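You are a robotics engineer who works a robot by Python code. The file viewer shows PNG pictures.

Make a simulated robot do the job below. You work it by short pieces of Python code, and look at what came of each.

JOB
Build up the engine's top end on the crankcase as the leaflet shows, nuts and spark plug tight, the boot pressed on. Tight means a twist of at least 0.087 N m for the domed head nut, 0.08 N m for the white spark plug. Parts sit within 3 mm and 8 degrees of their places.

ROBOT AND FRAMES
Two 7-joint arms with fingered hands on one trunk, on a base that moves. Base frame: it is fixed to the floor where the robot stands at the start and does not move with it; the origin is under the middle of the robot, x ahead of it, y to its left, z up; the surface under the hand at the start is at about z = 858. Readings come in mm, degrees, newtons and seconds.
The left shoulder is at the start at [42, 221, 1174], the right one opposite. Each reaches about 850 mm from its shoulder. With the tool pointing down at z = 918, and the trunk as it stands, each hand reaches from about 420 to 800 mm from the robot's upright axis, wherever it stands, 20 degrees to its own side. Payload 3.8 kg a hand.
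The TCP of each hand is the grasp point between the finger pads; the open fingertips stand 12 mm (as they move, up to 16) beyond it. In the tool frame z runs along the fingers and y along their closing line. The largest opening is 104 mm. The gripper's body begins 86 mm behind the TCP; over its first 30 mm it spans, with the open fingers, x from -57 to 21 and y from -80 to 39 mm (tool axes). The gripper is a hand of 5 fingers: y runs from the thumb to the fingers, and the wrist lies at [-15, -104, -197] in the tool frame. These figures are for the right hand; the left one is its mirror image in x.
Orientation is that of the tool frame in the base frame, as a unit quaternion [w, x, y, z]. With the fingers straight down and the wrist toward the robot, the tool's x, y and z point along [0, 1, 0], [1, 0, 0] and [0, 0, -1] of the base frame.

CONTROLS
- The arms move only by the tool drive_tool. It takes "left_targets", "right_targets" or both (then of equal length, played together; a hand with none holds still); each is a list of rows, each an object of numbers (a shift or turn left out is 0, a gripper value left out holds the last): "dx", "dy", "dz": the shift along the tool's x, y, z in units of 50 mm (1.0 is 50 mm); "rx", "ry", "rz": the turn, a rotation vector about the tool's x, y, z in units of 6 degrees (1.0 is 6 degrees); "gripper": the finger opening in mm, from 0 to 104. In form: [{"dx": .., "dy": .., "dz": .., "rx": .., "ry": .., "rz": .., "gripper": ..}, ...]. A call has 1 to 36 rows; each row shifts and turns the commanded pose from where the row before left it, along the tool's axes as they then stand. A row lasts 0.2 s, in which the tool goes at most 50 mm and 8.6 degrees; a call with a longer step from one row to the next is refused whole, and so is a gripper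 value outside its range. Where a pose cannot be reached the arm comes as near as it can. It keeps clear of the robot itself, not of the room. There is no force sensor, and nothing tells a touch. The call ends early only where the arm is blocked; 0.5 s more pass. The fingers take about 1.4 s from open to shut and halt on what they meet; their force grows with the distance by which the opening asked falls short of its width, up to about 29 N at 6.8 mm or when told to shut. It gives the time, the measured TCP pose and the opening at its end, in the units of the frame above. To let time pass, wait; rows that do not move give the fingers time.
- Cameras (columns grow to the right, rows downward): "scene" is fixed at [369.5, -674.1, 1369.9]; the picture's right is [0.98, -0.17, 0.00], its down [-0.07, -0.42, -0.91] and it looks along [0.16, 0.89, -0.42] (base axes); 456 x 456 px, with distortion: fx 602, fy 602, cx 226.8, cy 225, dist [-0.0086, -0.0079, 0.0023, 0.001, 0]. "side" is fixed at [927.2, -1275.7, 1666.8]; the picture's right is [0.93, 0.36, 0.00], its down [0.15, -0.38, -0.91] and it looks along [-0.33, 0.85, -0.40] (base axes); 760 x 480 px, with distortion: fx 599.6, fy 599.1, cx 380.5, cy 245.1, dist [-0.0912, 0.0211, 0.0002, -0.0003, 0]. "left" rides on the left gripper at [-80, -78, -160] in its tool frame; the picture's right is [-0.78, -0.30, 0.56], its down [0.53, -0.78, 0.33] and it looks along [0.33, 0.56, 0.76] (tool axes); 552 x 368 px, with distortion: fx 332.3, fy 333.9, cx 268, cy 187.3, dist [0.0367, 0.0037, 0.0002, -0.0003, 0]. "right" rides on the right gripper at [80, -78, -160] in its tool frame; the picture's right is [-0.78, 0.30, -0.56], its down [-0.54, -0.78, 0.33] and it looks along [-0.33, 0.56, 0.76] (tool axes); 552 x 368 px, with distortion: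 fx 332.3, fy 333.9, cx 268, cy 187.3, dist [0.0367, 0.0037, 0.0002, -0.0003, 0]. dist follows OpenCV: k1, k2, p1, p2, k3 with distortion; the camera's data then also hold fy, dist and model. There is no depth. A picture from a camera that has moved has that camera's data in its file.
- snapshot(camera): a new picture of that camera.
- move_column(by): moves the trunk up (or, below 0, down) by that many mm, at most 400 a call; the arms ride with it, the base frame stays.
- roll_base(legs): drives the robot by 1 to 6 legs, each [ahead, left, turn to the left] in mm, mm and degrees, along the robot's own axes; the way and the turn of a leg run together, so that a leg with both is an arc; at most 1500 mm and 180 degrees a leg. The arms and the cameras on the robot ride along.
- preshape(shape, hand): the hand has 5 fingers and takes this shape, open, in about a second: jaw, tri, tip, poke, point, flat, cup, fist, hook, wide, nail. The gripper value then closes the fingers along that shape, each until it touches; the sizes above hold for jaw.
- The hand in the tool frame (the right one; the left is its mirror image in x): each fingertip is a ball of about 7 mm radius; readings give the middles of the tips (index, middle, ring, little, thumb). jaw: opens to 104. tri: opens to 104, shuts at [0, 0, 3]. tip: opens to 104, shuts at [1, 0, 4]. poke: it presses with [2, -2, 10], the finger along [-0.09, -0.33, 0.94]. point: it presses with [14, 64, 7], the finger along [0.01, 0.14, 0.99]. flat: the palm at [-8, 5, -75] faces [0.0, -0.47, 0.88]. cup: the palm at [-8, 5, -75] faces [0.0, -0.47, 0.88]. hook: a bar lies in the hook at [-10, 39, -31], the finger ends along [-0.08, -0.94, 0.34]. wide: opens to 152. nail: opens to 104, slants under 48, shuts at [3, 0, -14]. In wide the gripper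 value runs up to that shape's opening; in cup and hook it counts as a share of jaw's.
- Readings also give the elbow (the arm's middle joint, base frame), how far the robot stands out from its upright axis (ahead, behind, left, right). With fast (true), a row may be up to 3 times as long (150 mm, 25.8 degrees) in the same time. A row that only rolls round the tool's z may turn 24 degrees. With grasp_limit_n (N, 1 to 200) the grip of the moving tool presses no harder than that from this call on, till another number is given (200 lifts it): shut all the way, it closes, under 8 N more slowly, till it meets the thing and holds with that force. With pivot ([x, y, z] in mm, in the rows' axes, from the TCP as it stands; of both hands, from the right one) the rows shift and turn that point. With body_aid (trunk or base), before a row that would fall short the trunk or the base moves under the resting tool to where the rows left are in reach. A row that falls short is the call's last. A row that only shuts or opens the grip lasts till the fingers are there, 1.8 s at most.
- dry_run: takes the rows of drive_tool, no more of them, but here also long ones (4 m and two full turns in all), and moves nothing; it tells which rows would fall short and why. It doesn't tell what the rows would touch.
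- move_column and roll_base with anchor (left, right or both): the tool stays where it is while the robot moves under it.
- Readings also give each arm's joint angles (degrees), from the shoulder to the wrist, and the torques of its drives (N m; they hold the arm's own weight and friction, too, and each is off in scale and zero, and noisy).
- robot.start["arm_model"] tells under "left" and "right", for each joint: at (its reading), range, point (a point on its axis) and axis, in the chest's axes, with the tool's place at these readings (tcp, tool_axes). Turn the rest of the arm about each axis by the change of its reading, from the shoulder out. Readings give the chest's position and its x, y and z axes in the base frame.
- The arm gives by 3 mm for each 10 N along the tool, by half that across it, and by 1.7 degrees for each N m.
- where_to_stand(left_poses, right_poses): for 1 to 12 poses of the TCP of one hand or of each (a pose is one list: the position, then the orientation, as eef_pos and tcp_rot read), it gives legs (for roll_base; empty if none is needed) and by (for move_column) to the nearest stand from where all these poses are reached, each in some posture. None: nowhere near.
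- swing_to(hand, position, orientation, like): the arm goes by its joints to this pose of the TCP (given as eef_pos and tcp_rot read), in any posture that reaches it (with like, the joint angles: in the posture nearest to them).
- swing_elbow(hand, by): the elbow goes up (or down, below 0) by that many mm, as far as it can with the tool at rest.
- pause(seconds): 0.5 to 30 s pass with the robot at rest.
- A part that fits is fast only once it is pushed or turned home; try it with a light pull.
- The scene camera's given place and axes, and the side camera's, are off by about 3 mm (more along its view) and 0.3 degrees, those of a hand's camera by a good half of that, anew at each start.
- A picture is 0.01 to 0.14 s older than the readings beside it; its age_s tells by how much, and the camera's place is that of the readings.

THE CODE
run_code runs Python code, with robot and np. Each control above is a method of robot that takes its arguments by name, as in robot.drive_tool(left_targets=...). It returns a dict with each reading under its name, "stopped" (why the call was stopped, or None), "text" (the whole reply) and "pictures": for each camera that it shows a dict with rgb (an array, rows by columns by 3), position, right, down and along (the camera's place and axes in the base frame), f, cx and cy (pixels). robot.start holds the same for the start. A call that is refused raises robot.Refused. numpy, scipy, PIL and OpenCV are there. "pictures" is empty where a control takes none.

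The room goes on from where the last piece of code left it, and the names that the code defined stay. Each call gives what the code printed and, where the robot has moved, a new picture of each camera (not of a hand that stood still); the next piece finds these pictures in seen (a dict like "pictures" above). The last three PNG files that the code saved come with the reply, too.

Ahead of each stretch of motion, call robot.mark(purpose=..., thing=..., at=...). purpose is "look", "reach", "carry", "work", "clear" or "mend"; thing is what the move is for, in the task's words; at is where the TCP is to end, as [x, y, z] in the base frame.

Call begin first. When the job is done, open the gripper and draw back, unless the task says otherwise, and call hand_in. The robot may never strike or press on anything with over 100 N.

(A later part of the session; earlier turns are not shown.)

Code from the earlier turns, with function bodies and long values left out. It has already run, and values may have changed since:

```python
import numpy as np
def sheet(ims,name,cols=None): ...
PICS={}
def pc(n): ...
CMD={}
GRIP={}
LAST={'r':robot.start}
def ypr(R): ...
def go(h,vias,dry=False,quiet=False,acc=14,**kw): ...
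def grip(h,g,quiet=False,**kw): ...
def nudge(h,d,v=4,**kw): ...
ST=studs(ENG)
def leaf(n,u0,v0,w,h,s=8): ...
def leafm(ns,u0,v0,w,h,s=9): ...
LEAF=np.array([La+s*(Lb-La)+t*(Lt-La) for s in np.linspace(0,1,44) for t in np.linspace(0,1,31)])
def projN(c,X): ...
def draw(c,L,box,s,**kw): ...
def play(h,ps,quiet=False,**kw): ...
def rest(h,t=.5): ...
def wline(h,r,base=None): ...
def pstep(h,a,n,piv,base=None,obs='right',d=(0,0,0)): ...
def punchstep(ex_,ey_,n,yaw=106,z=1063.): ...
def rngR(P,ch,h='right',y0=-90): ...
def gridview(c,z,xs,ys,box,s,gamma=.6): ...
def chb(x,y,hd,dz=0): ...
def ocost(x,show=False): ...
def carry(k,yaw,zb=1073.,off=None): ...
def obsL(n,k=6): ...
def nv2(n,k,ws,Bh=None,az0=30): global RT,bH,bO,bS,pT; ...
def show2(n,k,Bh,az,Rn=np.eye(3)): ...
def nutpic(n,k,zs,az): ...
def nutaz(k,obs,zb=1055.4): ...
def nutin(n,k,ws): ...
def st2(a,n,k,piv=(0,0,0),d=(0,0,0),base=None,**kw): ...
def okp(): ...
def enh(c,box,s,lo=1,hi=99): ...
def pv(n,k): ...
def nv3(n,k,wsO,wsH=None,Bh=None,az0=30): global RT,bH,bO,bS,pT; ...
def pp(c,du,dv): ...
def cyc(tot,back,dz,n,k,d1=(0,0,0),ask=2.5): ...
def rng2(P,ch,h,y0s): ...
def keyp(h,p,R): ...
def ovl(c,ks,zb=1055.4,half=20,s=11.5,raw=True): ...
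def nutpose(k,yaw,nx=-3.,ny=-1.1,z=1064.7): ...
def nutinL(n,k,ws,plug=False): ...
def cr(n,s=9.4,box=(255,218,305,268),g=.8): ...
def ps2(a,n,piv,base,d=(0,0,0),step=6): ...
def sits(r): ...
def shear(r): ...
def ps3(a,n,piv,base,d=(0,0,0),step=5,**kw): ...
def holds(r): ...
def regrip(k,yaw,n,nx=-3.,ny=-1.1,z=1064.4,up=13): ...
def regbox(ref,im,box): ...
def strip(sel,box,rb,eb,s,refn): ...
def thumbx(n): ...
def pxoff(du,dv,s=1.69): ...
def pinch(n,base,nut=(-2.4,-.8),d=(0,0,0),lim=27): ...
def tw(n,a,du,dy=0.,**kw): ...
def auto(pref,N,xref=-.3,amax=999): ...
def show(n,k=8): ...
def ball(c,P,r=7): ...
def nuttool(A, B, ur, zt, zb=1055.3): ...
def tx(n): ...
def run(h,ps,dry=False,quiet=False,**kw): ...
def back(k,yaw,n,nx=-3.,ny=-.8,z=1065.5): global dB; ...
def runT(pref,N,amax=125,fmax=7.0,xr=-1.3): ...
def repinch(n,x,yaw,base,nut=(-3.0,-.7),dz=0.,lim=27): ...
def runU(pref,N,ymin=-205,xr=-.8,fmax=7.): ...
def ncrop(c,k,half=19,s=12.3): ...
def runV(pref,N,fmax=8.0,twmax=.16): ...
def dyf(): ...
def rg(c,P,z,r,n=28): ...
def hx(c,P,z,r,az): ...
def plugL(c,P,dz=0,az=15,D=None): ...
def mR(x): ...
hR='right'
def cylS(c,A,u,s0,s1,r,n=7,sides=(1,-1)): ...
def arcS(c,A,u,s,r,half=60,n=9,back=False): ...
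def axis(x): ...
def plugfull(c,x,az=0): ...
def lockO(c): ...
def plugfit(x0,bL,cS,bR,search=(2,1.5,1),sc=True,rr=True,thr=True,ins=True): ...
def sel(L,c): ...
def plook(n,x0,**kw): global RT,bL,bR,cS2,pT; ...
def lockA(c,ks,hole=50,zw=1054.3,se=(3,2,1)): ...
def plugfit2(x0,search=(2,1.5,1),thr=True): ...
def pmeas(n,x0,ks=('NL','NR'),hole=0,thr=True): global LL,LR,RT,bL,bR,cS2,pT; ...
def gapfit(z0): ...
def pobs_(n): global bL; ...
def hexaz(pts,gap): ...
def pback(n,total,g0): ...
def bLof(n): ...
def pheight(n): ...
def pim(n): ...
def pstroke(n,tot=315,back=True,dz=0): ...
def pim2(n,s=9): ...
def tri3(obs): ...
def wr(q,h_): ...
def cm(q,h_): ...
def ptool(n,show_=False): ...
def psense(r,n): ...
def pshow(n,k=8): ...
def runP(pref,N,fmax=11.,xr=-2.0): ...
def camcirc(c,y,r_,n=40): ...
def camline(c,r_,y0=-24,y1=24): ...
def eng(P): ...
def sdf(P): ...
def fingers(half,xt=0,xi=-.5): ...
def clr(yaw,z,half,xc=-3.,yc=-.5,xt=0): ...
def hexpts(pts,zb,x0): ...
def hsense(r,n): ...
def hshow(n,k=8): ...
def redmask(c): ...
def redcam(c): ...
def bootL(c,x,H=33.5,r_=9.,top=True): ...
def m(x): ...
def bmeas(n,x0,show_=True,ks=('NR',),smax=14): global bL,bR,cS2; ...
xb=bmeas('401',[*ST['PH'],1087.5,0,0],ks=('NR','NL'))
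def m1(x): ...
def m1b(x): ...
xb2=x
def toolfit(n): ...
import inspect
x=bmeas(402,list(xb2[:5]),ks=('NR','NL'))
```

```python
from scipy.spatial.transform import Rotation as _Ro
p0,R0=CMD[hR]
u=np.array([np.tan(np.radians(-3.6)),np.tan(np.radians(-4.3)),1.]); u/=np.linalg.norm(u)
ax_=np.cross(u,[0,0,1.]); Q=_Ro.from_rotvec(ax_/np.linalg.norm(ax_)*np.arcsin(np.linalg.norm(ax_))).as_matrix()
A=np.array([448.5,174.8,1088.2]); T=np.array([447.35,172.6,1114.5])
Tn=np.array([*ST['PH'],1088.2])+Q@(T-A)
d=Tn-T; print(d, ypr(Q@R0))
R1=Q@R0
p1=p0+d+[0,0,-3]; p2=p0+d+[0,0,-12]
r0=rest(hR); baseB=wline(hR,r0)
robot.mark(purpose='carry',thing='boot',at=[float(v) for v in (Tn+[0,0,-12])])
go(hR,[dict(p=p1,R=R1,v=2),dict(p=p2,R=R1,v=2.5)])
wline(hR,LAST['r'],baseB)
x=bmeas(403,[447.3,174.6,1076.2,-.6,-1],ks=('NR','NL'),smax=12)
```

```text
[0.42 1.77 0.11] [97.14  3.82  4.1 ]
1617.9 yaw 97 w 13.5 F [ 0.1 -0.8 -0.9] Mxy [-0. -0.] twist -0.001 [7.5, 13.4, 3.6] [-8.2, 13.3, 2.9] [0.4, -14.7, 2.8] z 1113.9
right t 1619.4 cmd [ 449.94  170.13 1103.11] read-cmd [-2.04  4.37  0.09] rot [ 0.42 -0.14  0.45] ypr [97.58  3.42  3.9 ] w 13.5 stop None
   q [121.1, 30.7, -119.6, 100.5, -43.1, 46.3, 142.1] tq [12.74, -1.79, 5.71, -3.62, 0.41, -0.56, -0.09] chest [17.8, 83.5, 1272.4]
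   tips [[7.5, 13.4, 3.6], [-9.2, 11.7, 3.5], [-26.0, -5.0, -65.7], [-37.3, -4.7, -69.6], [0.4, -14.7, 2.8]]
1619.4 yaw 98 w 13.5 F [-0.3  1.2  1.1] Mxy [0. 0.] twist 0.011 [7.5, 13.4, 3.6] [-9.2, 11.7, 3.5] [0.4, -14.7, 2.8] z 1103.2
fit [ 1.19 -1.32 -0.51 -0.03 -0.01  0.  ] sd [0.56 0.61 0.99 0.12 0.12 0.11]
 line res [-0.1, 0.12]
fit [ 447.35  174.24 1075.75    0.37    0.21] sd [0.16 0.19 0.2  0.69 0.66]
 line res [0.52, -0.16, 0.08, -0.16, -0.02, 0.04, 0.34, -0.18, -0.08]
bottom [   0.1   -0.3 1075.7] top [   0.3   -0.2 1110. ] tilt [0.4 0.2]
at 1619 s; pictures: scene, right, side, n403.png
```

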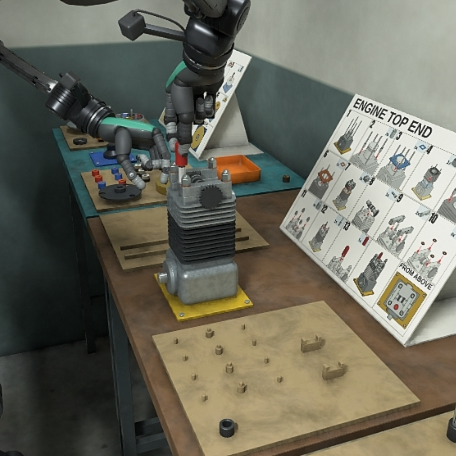

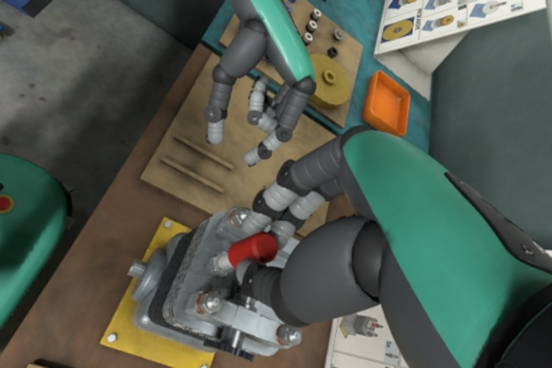

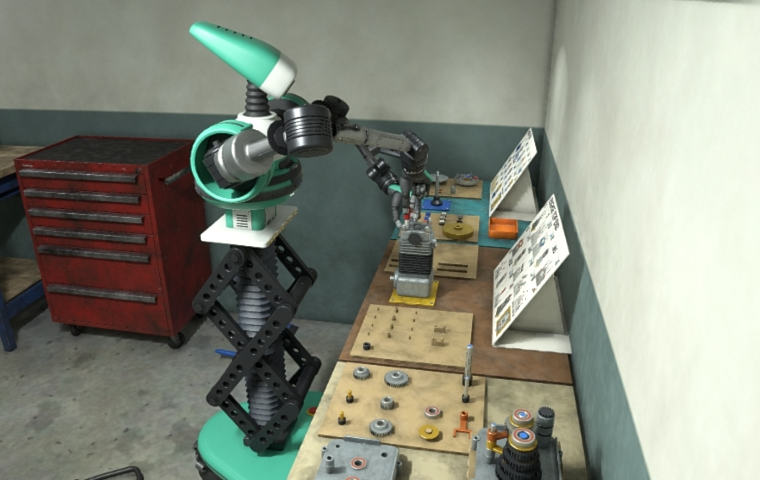

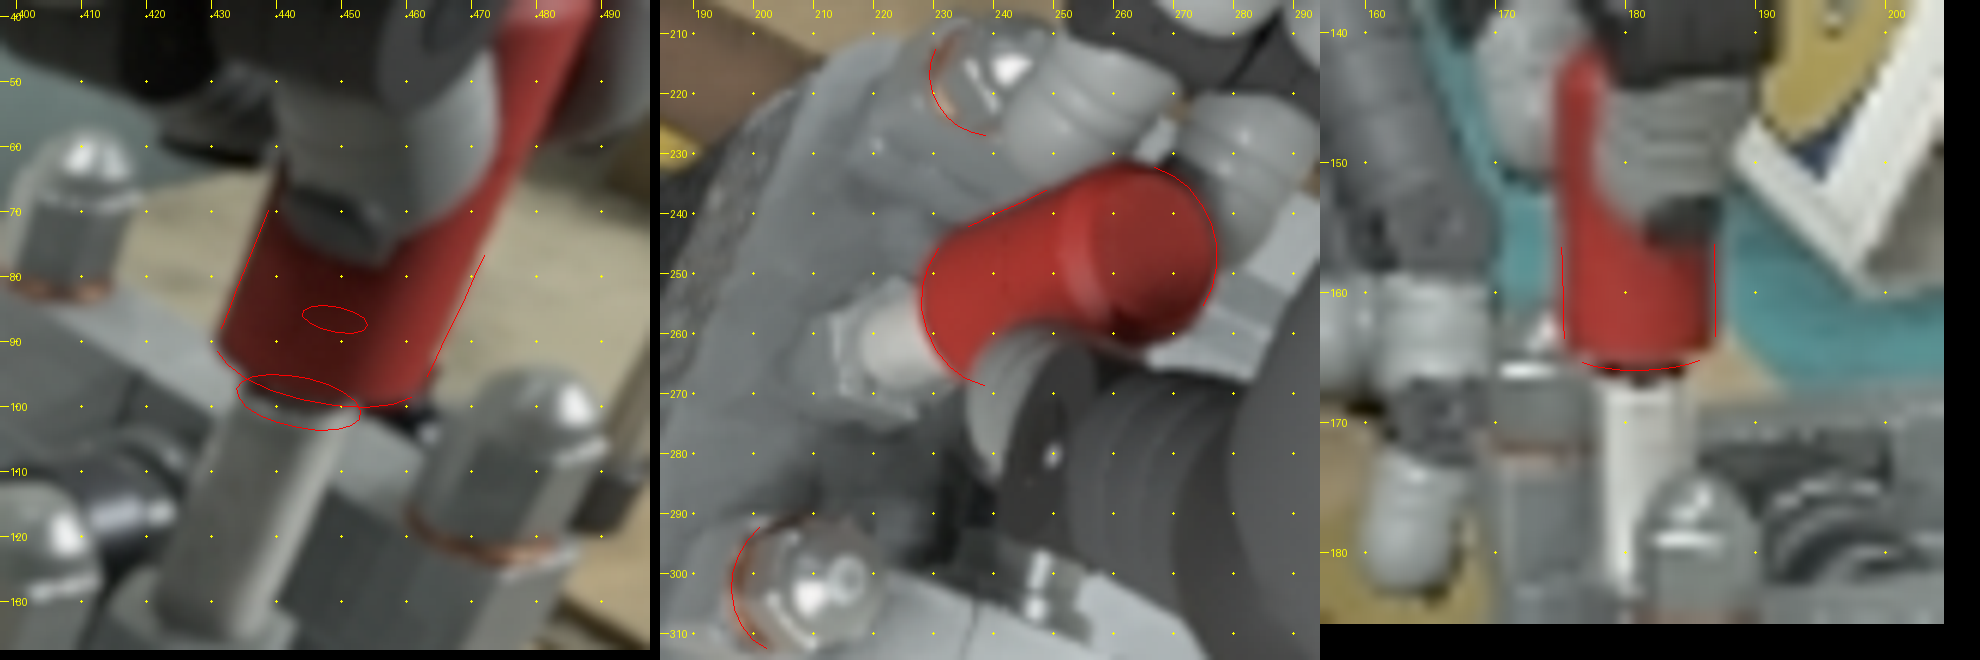

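```python
robot.mark(purpose='work',thing='boot',at=[447.4,174.5,1092.])
nudge(hR,[0,0.2,-11],v=2,quiet=True)
wline(hR,LAST['r'],baseB)
x=bmeas(404,[447.3,174.6,1064.7,0,0],ks=('NR','NL'),smax=12)
```

```text
1620.9 yaw 98 w 13.5 F [0.1 1.7 1.8] Mxy [ 0. -0.] twist 0.023 [7.5, 13.4, 3.6] [-9.2, 11.7, 3.5] [0.4, -14.7, 2.8] z 1093.3
fit [ 1.23 -1.23 -0.33 -0.02 -0.01 -0.01] sd [0.55 0.57 0.95 0.12 0.12 0.11]
 line res [0.03, 0.0]
fit [ 447.58  174.39 1066.56   -2.39    0.25] sd [0.16 0.18 0.16 0.64 0.67]
 line res [0.28, -0.0, -0.03, -0.16, -0.07, 0.05, 0.34, -0.05, 0.19]
bottom [   0.3   -0.2 1066.6] top [  -1.1   -0.  1100.8] tilt [-2.4  0.2]
at 1621 s; pictures: scene, right, side, n404.png
```

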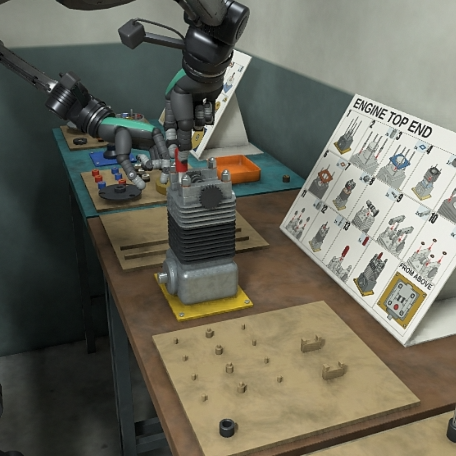

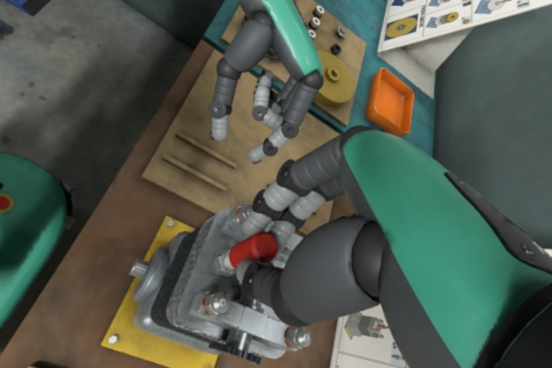

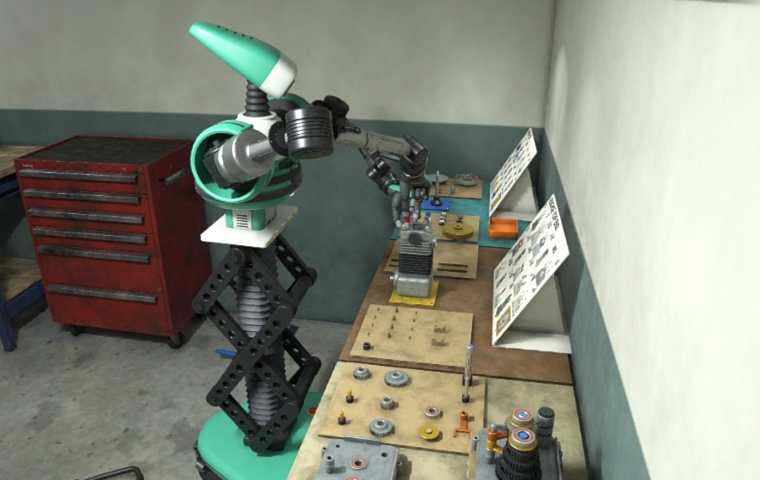

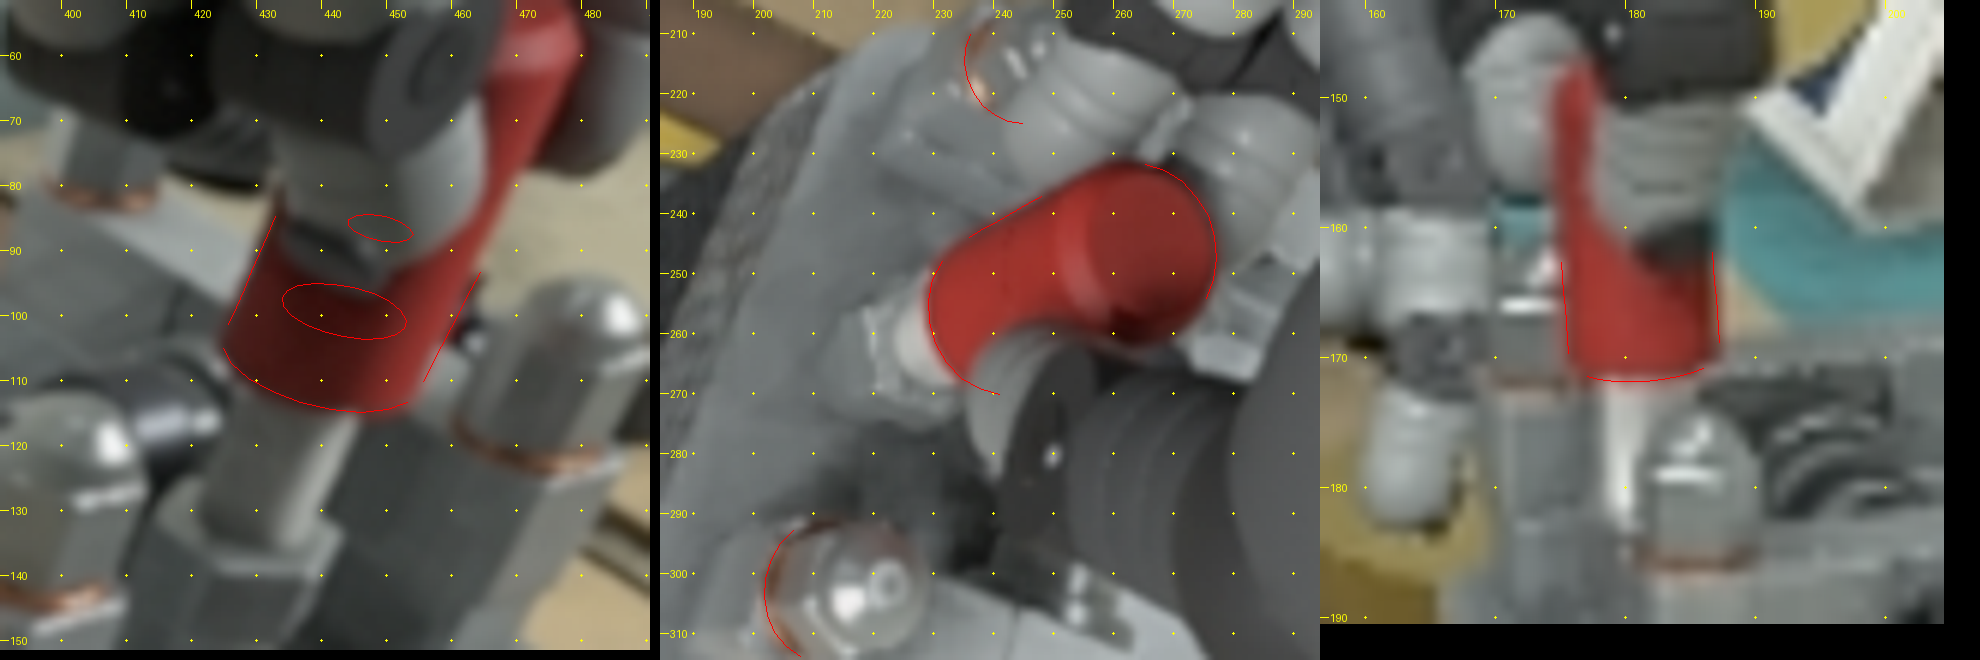

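```python
robot.mark(purpose='work',thing='boot',at=[447.9,174.5,1085.])
nudge(hR,[0.6,0,-7],v=1.6,quiet=True)
wline(hR,LAST['r'],baseB)
x=bmeas(405,[447.3,174.6,1060,0,0],ks=('NR','NL'),smax=12)
```

```text
1622.4 yaw 98 w 12.8 F [-0.4  1.6  5.7] Mxy [ 0. -0.] twist -0.005 [8.7, 11.4, 4.0] [-9.2, 11.7, 3.5] [0.4, -12.5, 2.9] z 1088.5
fit [ 1.31 -1.58 -0.07 -0.02 -0.01  0.  ] sd [0.56 0.59 1.01 0.12 0.12 0.11]
 line res [0.05, 0.14]
fit [ 447.61  174.38 1062.4    -0.78    0.11] sd [0.16 0.2  0.17 0.69 0.67]
 line res [0.21, 0.27, -0.03, -0.23, -0.39, 0.15, 0.26, 0.1, 0.57]
bottom [   0.3   -0.2 1062.4] top [  -0.1   -0.1 1096.6] tilt [-0.8  0.1]
at 1622 s; pictures: scene, right, side, n405.png
```

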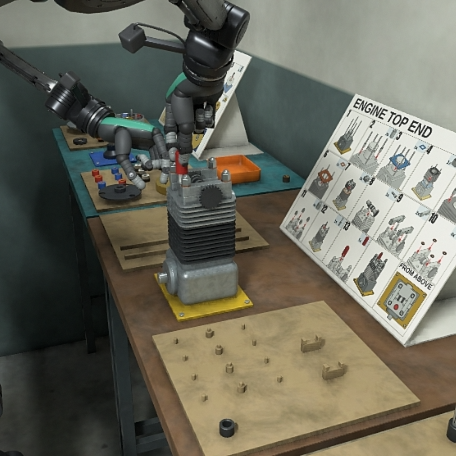

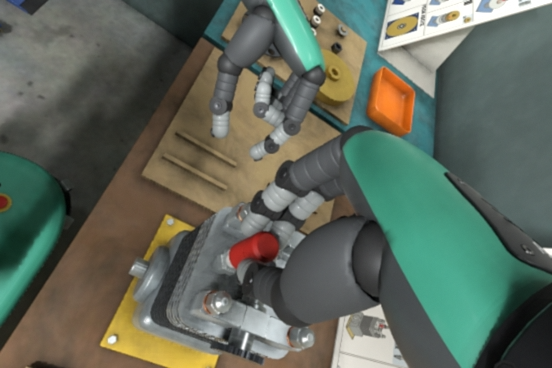

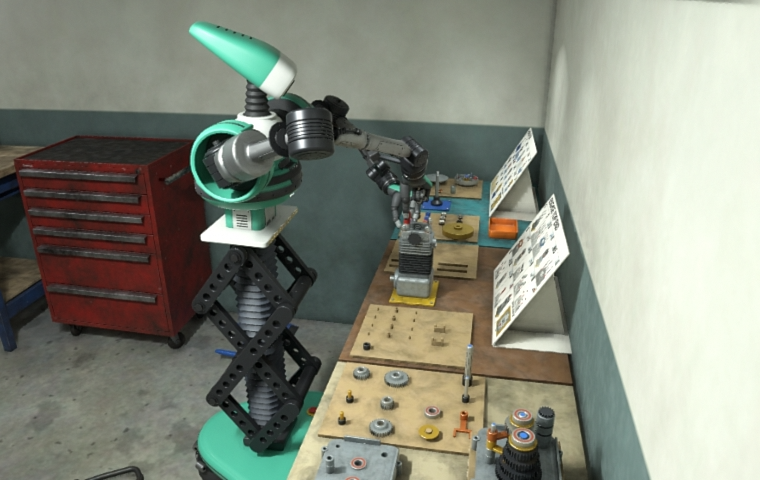

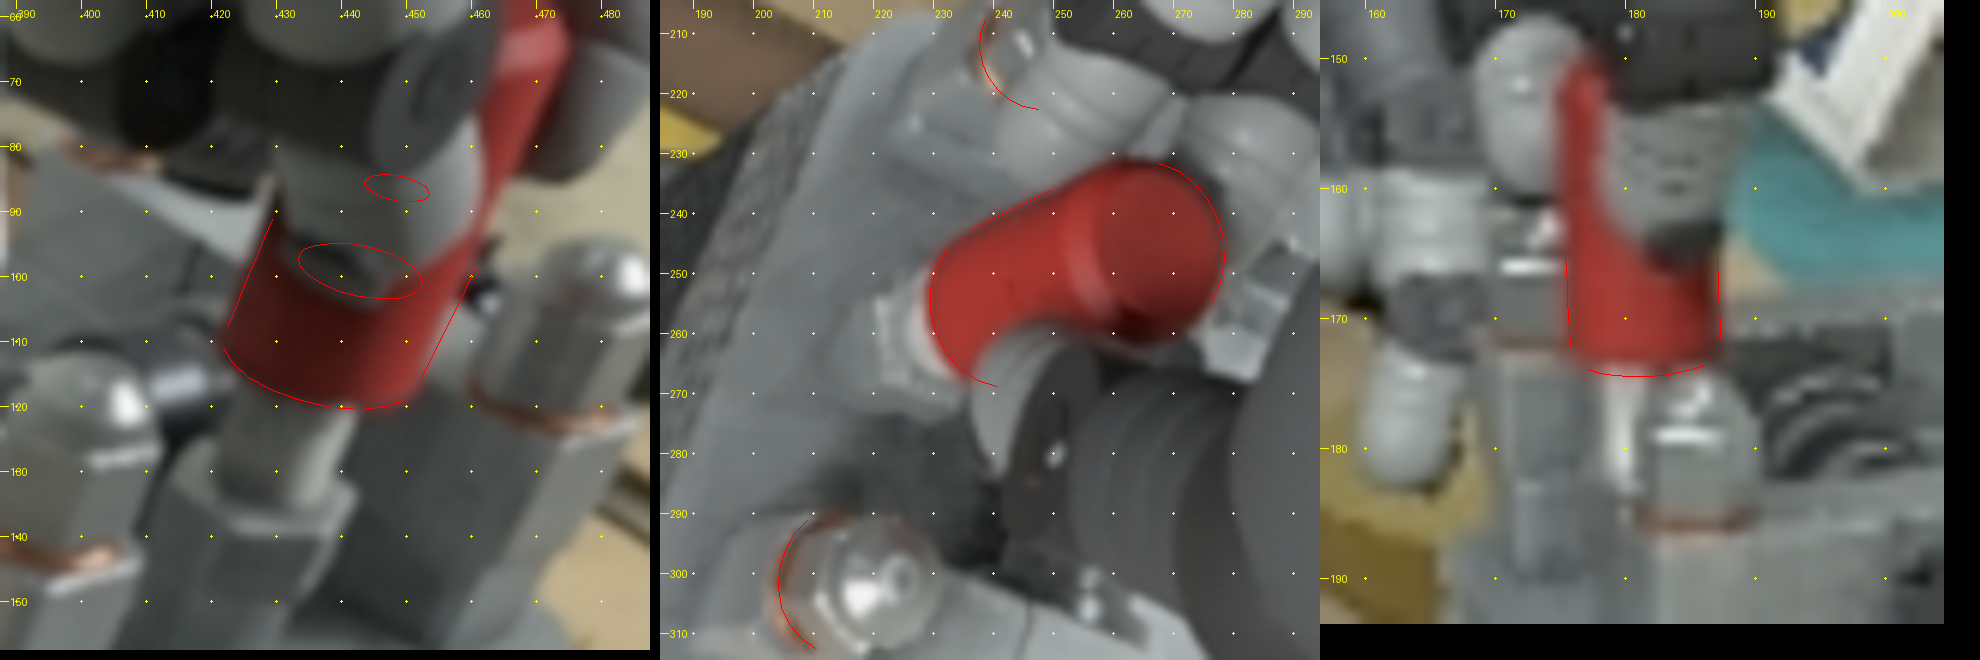

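```python
robot.mark(purpose='work',thing='boot',at=[447.9,174.5,1080.])
p,R=CMD[hR]
ps=[(p+[0,0,-k*1.0],R,5) for k in range(0,7)]
r=play(hR,ps,quiet=True,grasp_limit_n=14)
wline(hR,LAST['r'],baseB)
x=bmeas(406,[447.3,174.6,1058.5,0,0],ks=('NR','NL'),smax=12)
```

```text
1623.9 yaw 98 w 12.3 F [-1.8  4.7 13.1] Mxy [ 0.01 -0.  ] twist -0.057 [9.5, 10.5, 3.8] [-10.4, 10.4, 2.0] [0.8, -12.3, 1.9] z 1085.4
fit [ 0.62 -1.02 -0.6  -0.03 -0.    0.01] sd [0.53 0.61 1.04 0.12 0.12 0.11]
 line res [-0.12, 0.14]
fit [ 447.72  174.42 1061.49    0.6     1.47] sd [0.17 0.2  0.18 0.74 0.72]
 line res [0.05, 0.3, -0.04, -0.36, -0.32, 0.09, 0.16, 0.16, 0.44]
bottom [   0.4   -0.2 1061.5] top [   0.8    0.7 1095.7] tilt [0.6 1.5]
at 1624 s; pictures: scene, side, n406.png
```

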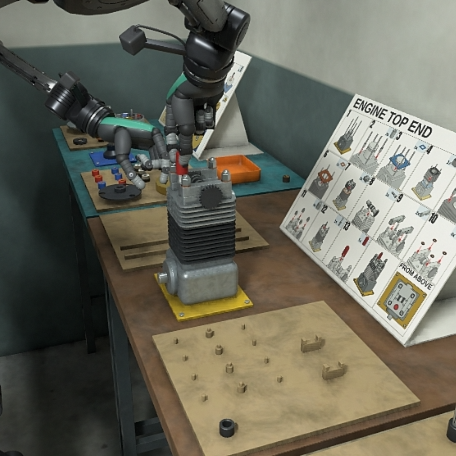

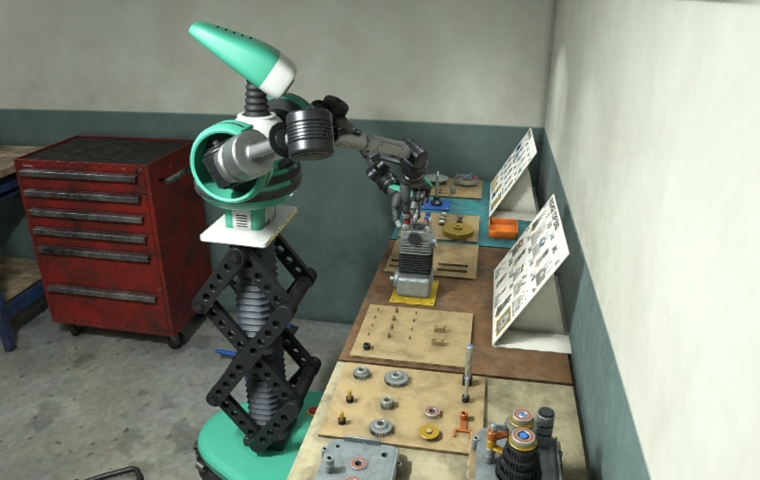

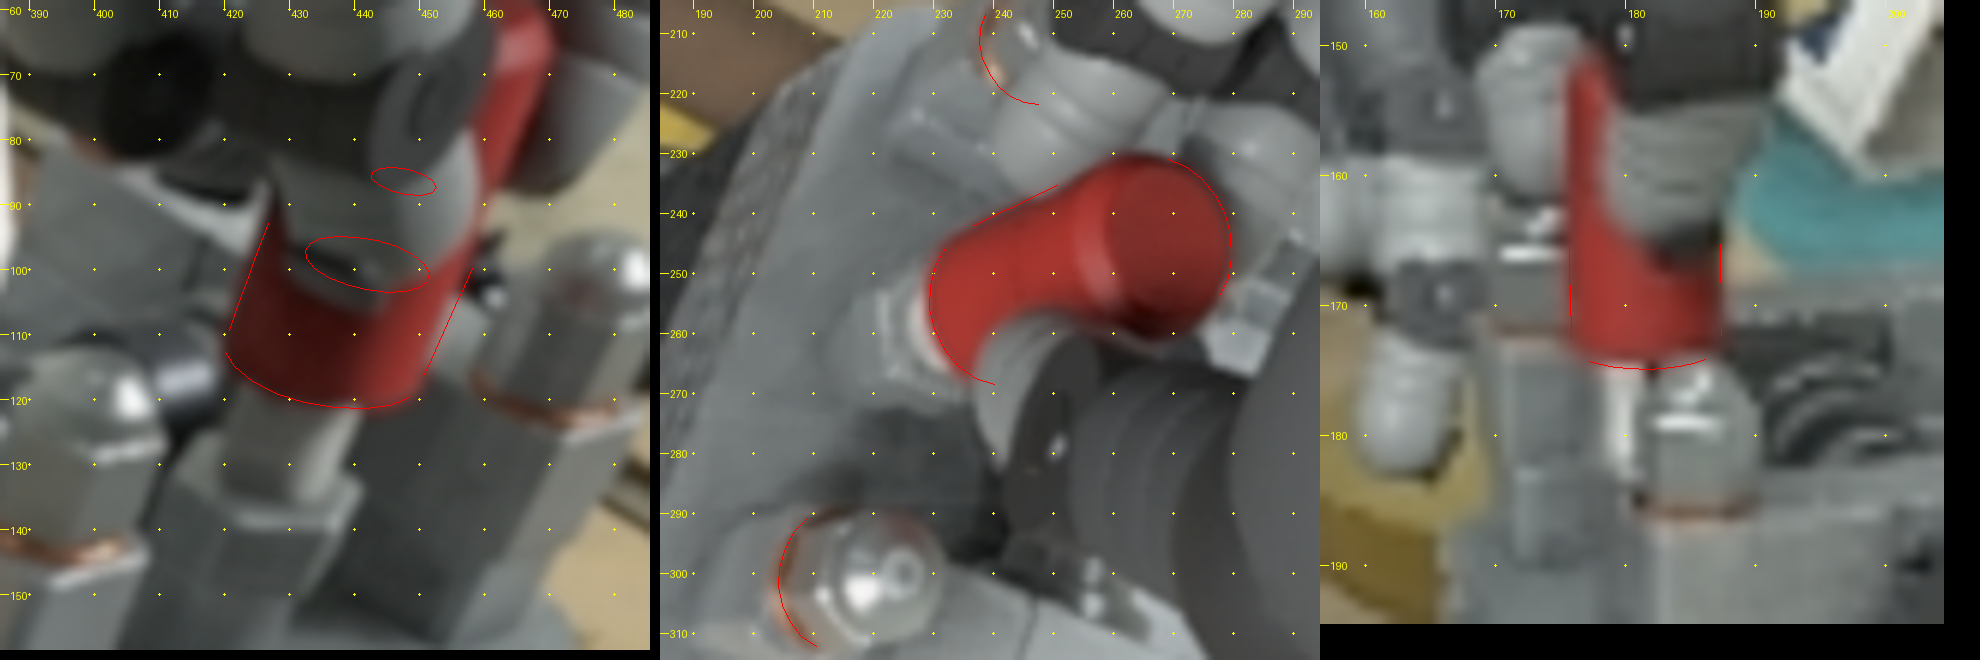

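```python
import os,glob
fs=sorted(glob.glob('*.png'),key=os.path.getmtime); print(len(fs)); print(fs[:80])
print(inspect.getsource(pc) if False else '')
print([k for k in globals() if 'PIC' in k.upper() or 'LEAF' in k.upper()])
```

```text
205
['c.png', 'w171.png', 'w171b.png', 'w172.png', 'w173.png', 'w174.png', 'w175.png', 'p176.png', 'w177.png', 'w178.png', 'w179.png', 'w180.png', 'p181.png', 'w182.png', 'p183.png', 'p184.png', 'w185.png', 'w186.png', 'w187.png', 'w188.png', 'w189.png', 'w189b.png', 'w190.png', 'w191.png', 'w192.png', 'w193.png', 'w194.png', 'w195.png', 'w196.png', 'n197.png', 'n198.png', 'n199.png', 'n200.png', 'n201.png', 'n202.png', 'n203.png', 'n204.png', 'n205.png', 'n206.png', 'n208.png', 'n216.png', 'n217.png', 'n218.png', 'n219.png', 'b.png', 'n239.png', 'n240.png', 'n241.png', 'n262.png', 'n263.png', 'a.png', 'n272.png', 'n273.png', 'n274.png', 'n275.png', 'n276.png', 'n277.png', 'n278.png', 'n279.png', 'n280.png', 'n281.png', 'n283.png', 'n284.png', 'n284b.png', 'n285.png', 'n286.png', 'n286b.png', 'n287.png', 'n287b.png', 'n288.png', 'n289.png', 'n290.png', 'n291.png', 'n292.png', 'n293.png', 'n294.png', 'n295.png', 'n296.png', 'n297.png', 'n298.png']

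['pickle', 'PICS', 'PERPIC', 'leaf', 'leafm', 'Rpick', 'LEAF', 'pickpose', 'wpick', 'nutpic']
at 1624 s; pictures: none, as the robot has not moved
```

```python
print(type(PICS), len(PICS)); ks_=list(PICS.keys()); print(ks_[:60], ks_[-10:])
print(type(leaf), type(leafm), np.array(LEAF).shape, np.array(LEAF).min(0), np.array(LEAF).max(0))
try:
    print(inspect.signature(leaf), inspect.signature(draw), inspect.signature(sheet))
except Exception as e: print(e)
```

```text
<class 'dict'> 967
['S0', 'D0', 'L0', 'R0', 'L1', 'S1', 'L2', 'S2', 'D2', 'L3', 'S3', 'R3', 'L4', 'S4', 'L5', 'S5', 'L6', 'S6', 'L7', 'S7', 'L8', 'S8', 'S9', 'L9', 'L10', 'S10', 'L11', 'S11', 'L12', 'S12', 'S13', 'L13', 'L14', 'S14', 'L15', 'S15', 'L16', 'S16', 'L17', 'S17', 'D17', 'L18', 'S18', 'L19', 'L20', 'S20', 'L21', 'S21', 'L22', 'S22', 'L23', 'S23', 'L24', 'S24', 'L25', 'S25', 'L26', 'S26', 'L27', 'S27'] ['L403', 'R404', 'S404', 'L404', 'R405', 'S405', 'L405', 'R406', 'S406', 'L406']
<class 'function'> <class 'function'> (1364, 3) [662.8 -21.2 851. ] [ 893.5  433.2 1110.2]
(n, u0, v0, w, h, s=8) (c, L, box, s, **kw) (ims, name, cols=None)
at 1624 s; pictures: none, as the robot has not moved
```

```python
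LP=np.array(LEAF); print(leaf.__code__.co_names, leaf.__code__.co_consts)
cS_=pc('S406')
def ray_(c,u,v):
    d=np.array(c['along'])+(u-c['cx'])/c['f']*np.array(c['right'])+(v-c['cy'])/c['f']*np.array(c['down']); return np.array(c['position']),d/np.linalg.norm(d)
m_=LP.mean(0); U_,S_,Vt_=np.linalg.svd(LP-m_); print(S_,Vt_)
nL=Vt_[2]
def onleaf(u,v):
    o,d=ray_(cS_,u,v); t=((m_-o)@nL)/(d@nL); return o+t*d
P13=onleaf(342,265); P14=onleaf(372,277); print(P13,P14)
res=[]
for k in PICS:
    if k[0] not in 'LR': continue
    c=pc(k)
    try:
        q=P14-np.array(c['position']); z=q@np.array(c['along'])
        if z<50: continue
        uv=projN(c,np.array([P14,P13]))
        if (uv[:,0]>15).all() and (uv[:,0]<537).all() and (uv[:,1]>15).all() and (uv[:,1]<353).all():
            cosv=abs(q@nL)/np.linalg.norm(q)
            res.append((round(float(332/z*np.sqrt(cosv*z/np.linalg.norm(q))*np.sqrt(np.linalg.norm(q)/z)),2),k,round(float(cosv),2),uv[0].round().tolist()))
    except Exception as e: pass
res.sort(reverse=True); print(res[:40])
```

```text
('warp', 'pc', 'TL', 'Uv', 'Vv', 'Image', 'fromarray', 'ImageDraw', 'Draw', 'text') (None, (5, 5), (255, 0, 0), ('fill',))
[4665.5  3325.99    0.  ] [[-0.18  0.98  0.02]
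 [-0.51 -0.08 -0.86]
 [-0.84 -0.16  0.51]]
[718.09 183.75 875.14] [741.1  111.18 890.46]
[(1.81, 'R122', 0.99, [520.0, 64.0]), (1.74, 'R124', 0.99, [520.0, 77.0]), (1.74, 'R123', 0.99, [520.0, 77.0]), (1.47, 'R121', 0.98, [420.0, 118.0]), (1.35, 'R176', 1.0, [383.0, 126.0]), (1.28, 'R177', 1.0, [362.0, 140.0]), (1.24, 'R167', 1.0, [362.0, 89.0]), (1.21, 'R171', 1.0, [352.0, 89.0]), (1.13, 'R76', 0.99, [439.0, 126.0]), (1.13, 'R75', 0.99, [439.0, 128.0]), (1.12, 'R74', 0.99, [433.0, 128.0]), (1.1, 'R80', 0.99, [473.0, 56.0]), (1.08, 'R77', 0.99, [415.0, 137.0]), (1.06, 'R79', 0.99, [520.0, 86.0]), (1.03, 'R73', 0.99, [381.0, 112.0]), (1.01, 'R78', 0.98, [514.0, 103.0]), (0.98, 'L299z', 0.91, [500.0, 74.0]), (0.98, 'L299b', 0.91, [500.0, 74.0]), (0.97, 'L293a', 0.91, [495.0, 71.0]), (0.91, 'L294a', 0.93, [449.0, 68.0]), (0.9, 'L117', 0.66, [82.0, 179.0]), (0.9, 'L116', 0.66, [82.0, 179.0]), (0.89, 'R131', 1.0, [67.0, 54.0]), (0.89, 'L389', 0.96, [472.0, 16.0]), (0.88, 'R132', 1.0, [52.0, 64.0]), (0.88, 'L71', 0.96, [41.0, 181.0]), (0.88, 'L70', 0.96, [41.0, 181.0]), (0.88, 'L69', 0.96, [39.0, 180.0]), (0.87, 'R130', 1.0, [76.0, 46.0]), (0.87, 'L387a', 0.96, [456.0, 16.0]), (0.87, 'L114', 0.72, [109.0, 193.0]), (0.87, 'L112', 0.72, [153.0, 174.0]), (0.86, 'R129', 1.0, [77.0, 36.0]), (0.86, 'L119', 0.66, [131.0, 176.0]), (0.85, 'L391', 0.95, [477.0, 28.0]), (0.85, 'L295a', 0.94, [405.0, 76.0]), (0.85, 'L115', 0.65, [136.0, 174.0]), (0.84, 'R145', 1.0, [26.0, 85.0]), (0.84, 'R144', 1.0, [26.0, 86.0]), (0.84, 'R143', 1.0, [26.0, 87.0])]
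at 1624 s; pictures: none, as the robot has not moved
```

```python
import cv2
from PIL import Image
Ul=np.array([0.18,-0.98,0.]); Ul=Ul-(Ul@nL)*nL; Ul/=np.linalg.norm(Ul); Vl=np.cross(nL,Ul); 
if Vl[2]>0: Vl=-Vl
def rect_(k,P,w=170,hh=100,s=6):
    c=pc(k); uu,vv=np.meshgrid(np.arange(-w/2,w/2,1/s),np.arange(-hh/2,hh/2,1/s))
    X=P+uu[...,None]*Ul+vv[...,None]*Vl
    uv=projN(c,X.reshape(-1,3)).reshape(*uu.shape,2).astype(np.float32)
    return cv2.remap(np.array(c['rgb']),uv[...,0],uv[...,1],cv2.INTER_CUBIC)
Pm=(P13+P14)/2+Vl*(-5)
ims=[rect_(k,Pm,160,110,6) for k in('R122','R124','R121','R176')]
Image.fromarray(np.vstack([np.hstack(ims[:2]),np.hstack(ims[2:])])).save('a.png')
```

```text
at 1624 s; pictures: a.png
```

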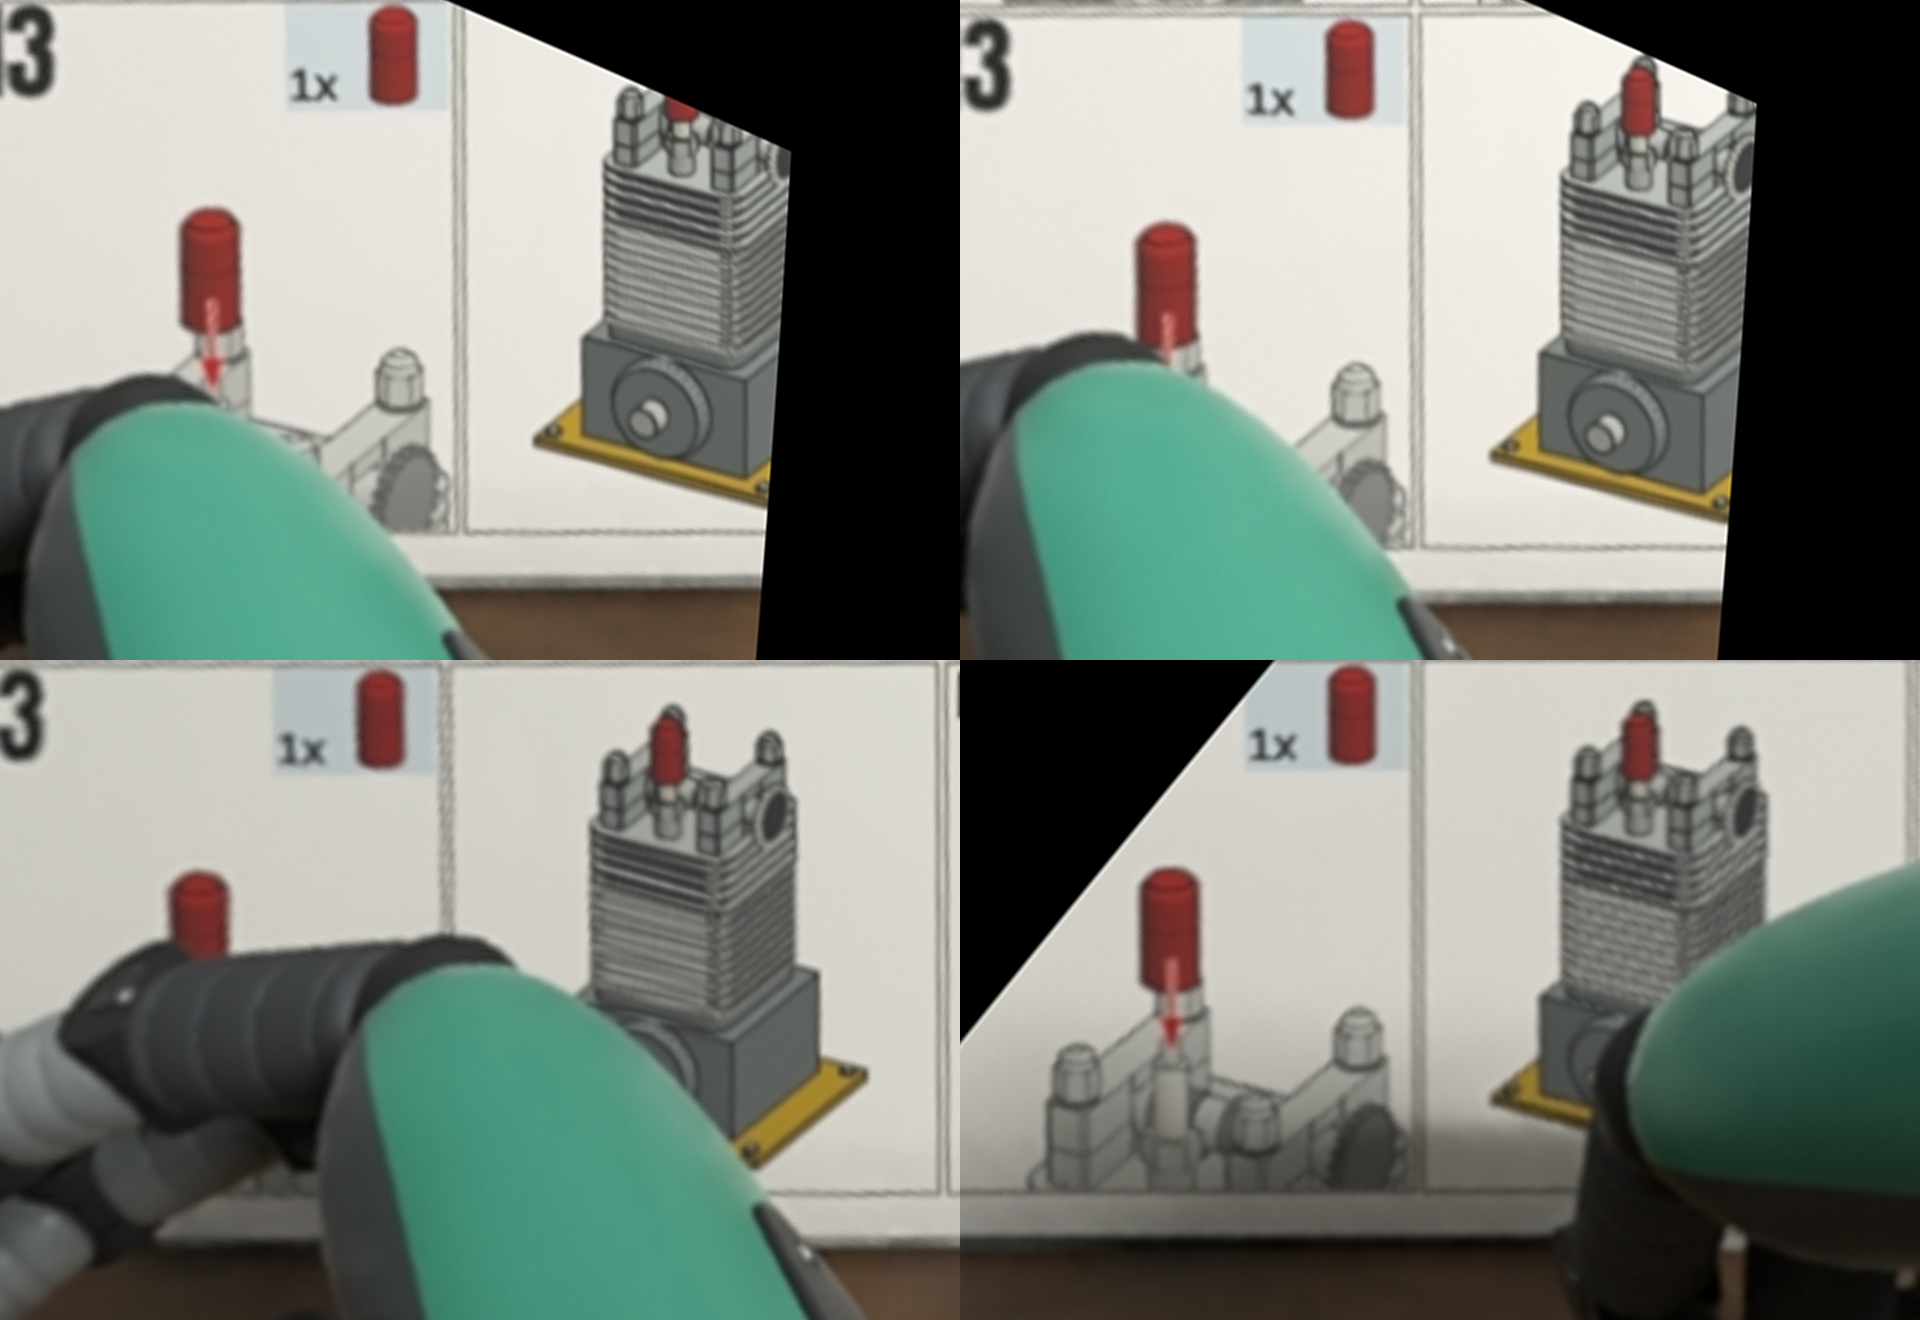

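```python
from PIL import ImageDraw
def rectg(k,P,w,hh,s):
    im=Image.fromarray(rect_(k,P,w,hh,s)); d=ImageDraw.Draw(im)
    for i in range(0,int(hh)+1,2):
        d.line([(0,i*s),(8,i*s)],fill=(0,0,255)); d.text((10,i*s-5),str(i),fill=(0,0,255))
    for i in range(0,int(w)+1,2):
        d.line([(i*s,0),(i*s,8)],fill=(0,0,255)); d.text((i*s-3,10),str(i),fill=(0,0,255))
    return np.array(im)
Pq=Pm+Ul*(34)+Vl*(-33)
ims=[rectg(k,Pq,34,36,19) for k in('R124','R121','R176')]
Image.fromarray(np.hstack(ims)).save('a.png')
```

```text
at 1624 s; pictures: a.png
```

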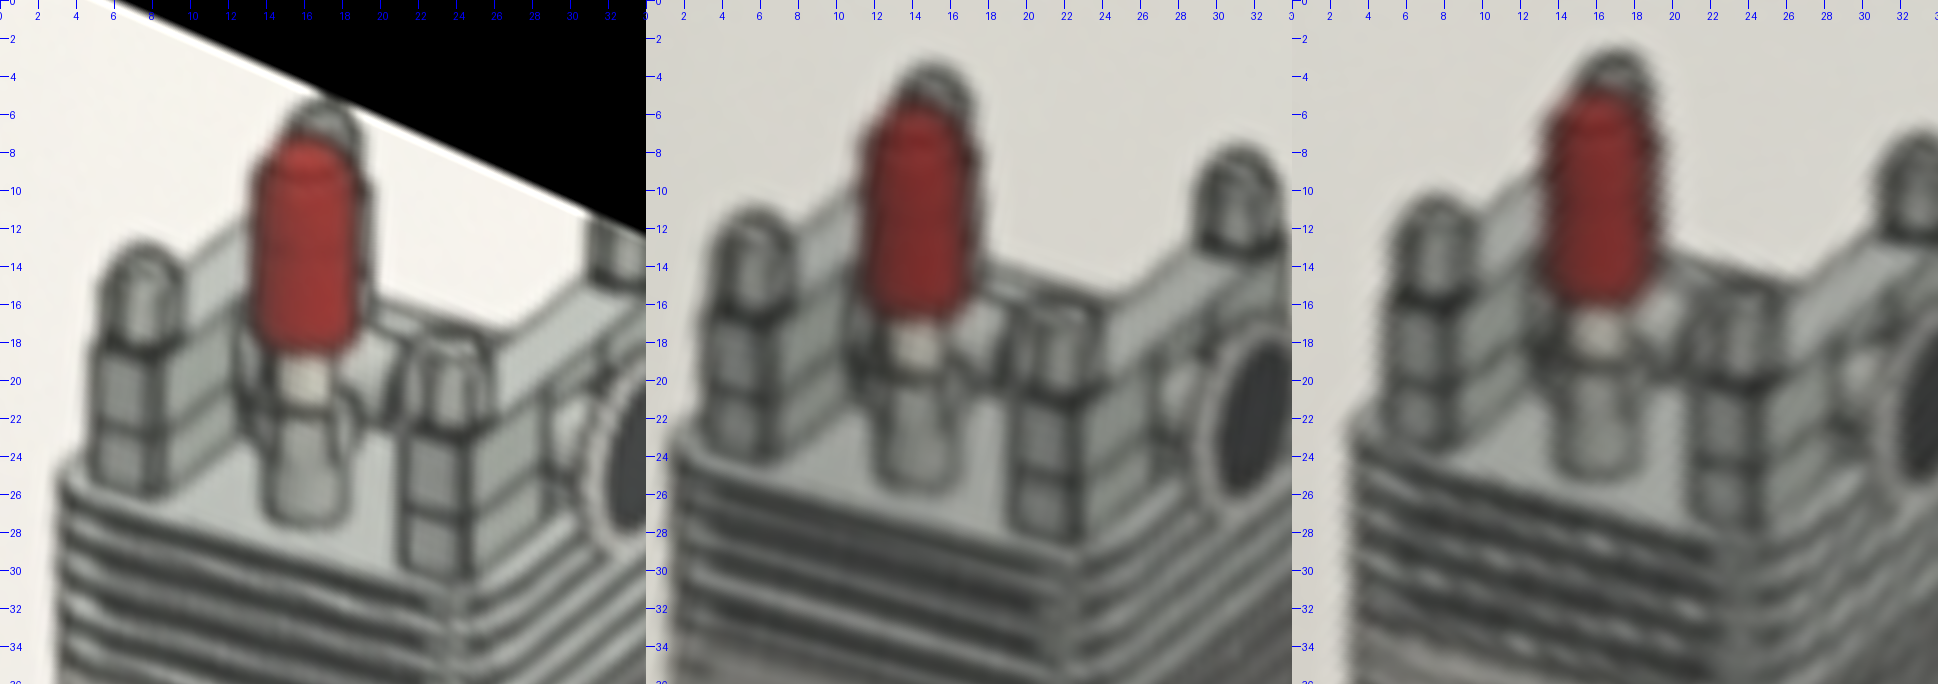

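```python
robot.mark(purpose='work',thing='boot',at=[447.9,174.0,1083.])
p,R=CMD[hR]
ps=[(p+np.array([-0.4,-1.6,-6.])*k/5,R,2) for k in range(0,6)]
r=play(hR,ps,quiet=True,grasp_limit_n=20)
wline(hR,LAST['r'],baseB)
x=bmeas(407,[447.5,174.5,1061,0,0],ks=('NR','NL'),smax=12)
```

```text
1625.3 yaw 98 w 12.5 F [-1.8  4.6 23.3] Mxy [-0.  0.] twist 0.024 [8.8, 11.0, 3.3] [-10.4, 10.4, 2.0] [0.8, -12.3, 1.9] z 1085.6
fit [-0.42 -0.09  0.55  0.02  0.   -0.01] sd [0.53 0.6  0.99 0.12 0.12 0.11]
 line res [0.02, -0.11]
fit [ 447.84  174.41 1061.26    0.4     1.51] sd [0.17 0.2  0.17 0.75 0.71]
 line res [-0.33, 0.37, -0.04, -0.45, -0.22, 0.1, 0.25, 0.23, 0.51]
bottom [   0.6   -0.2 1061.3] top [   0.8    0.7 1095.5] tilt [0.4 1.5]
at 1625 s; pictures: scene, side, n407.png
```

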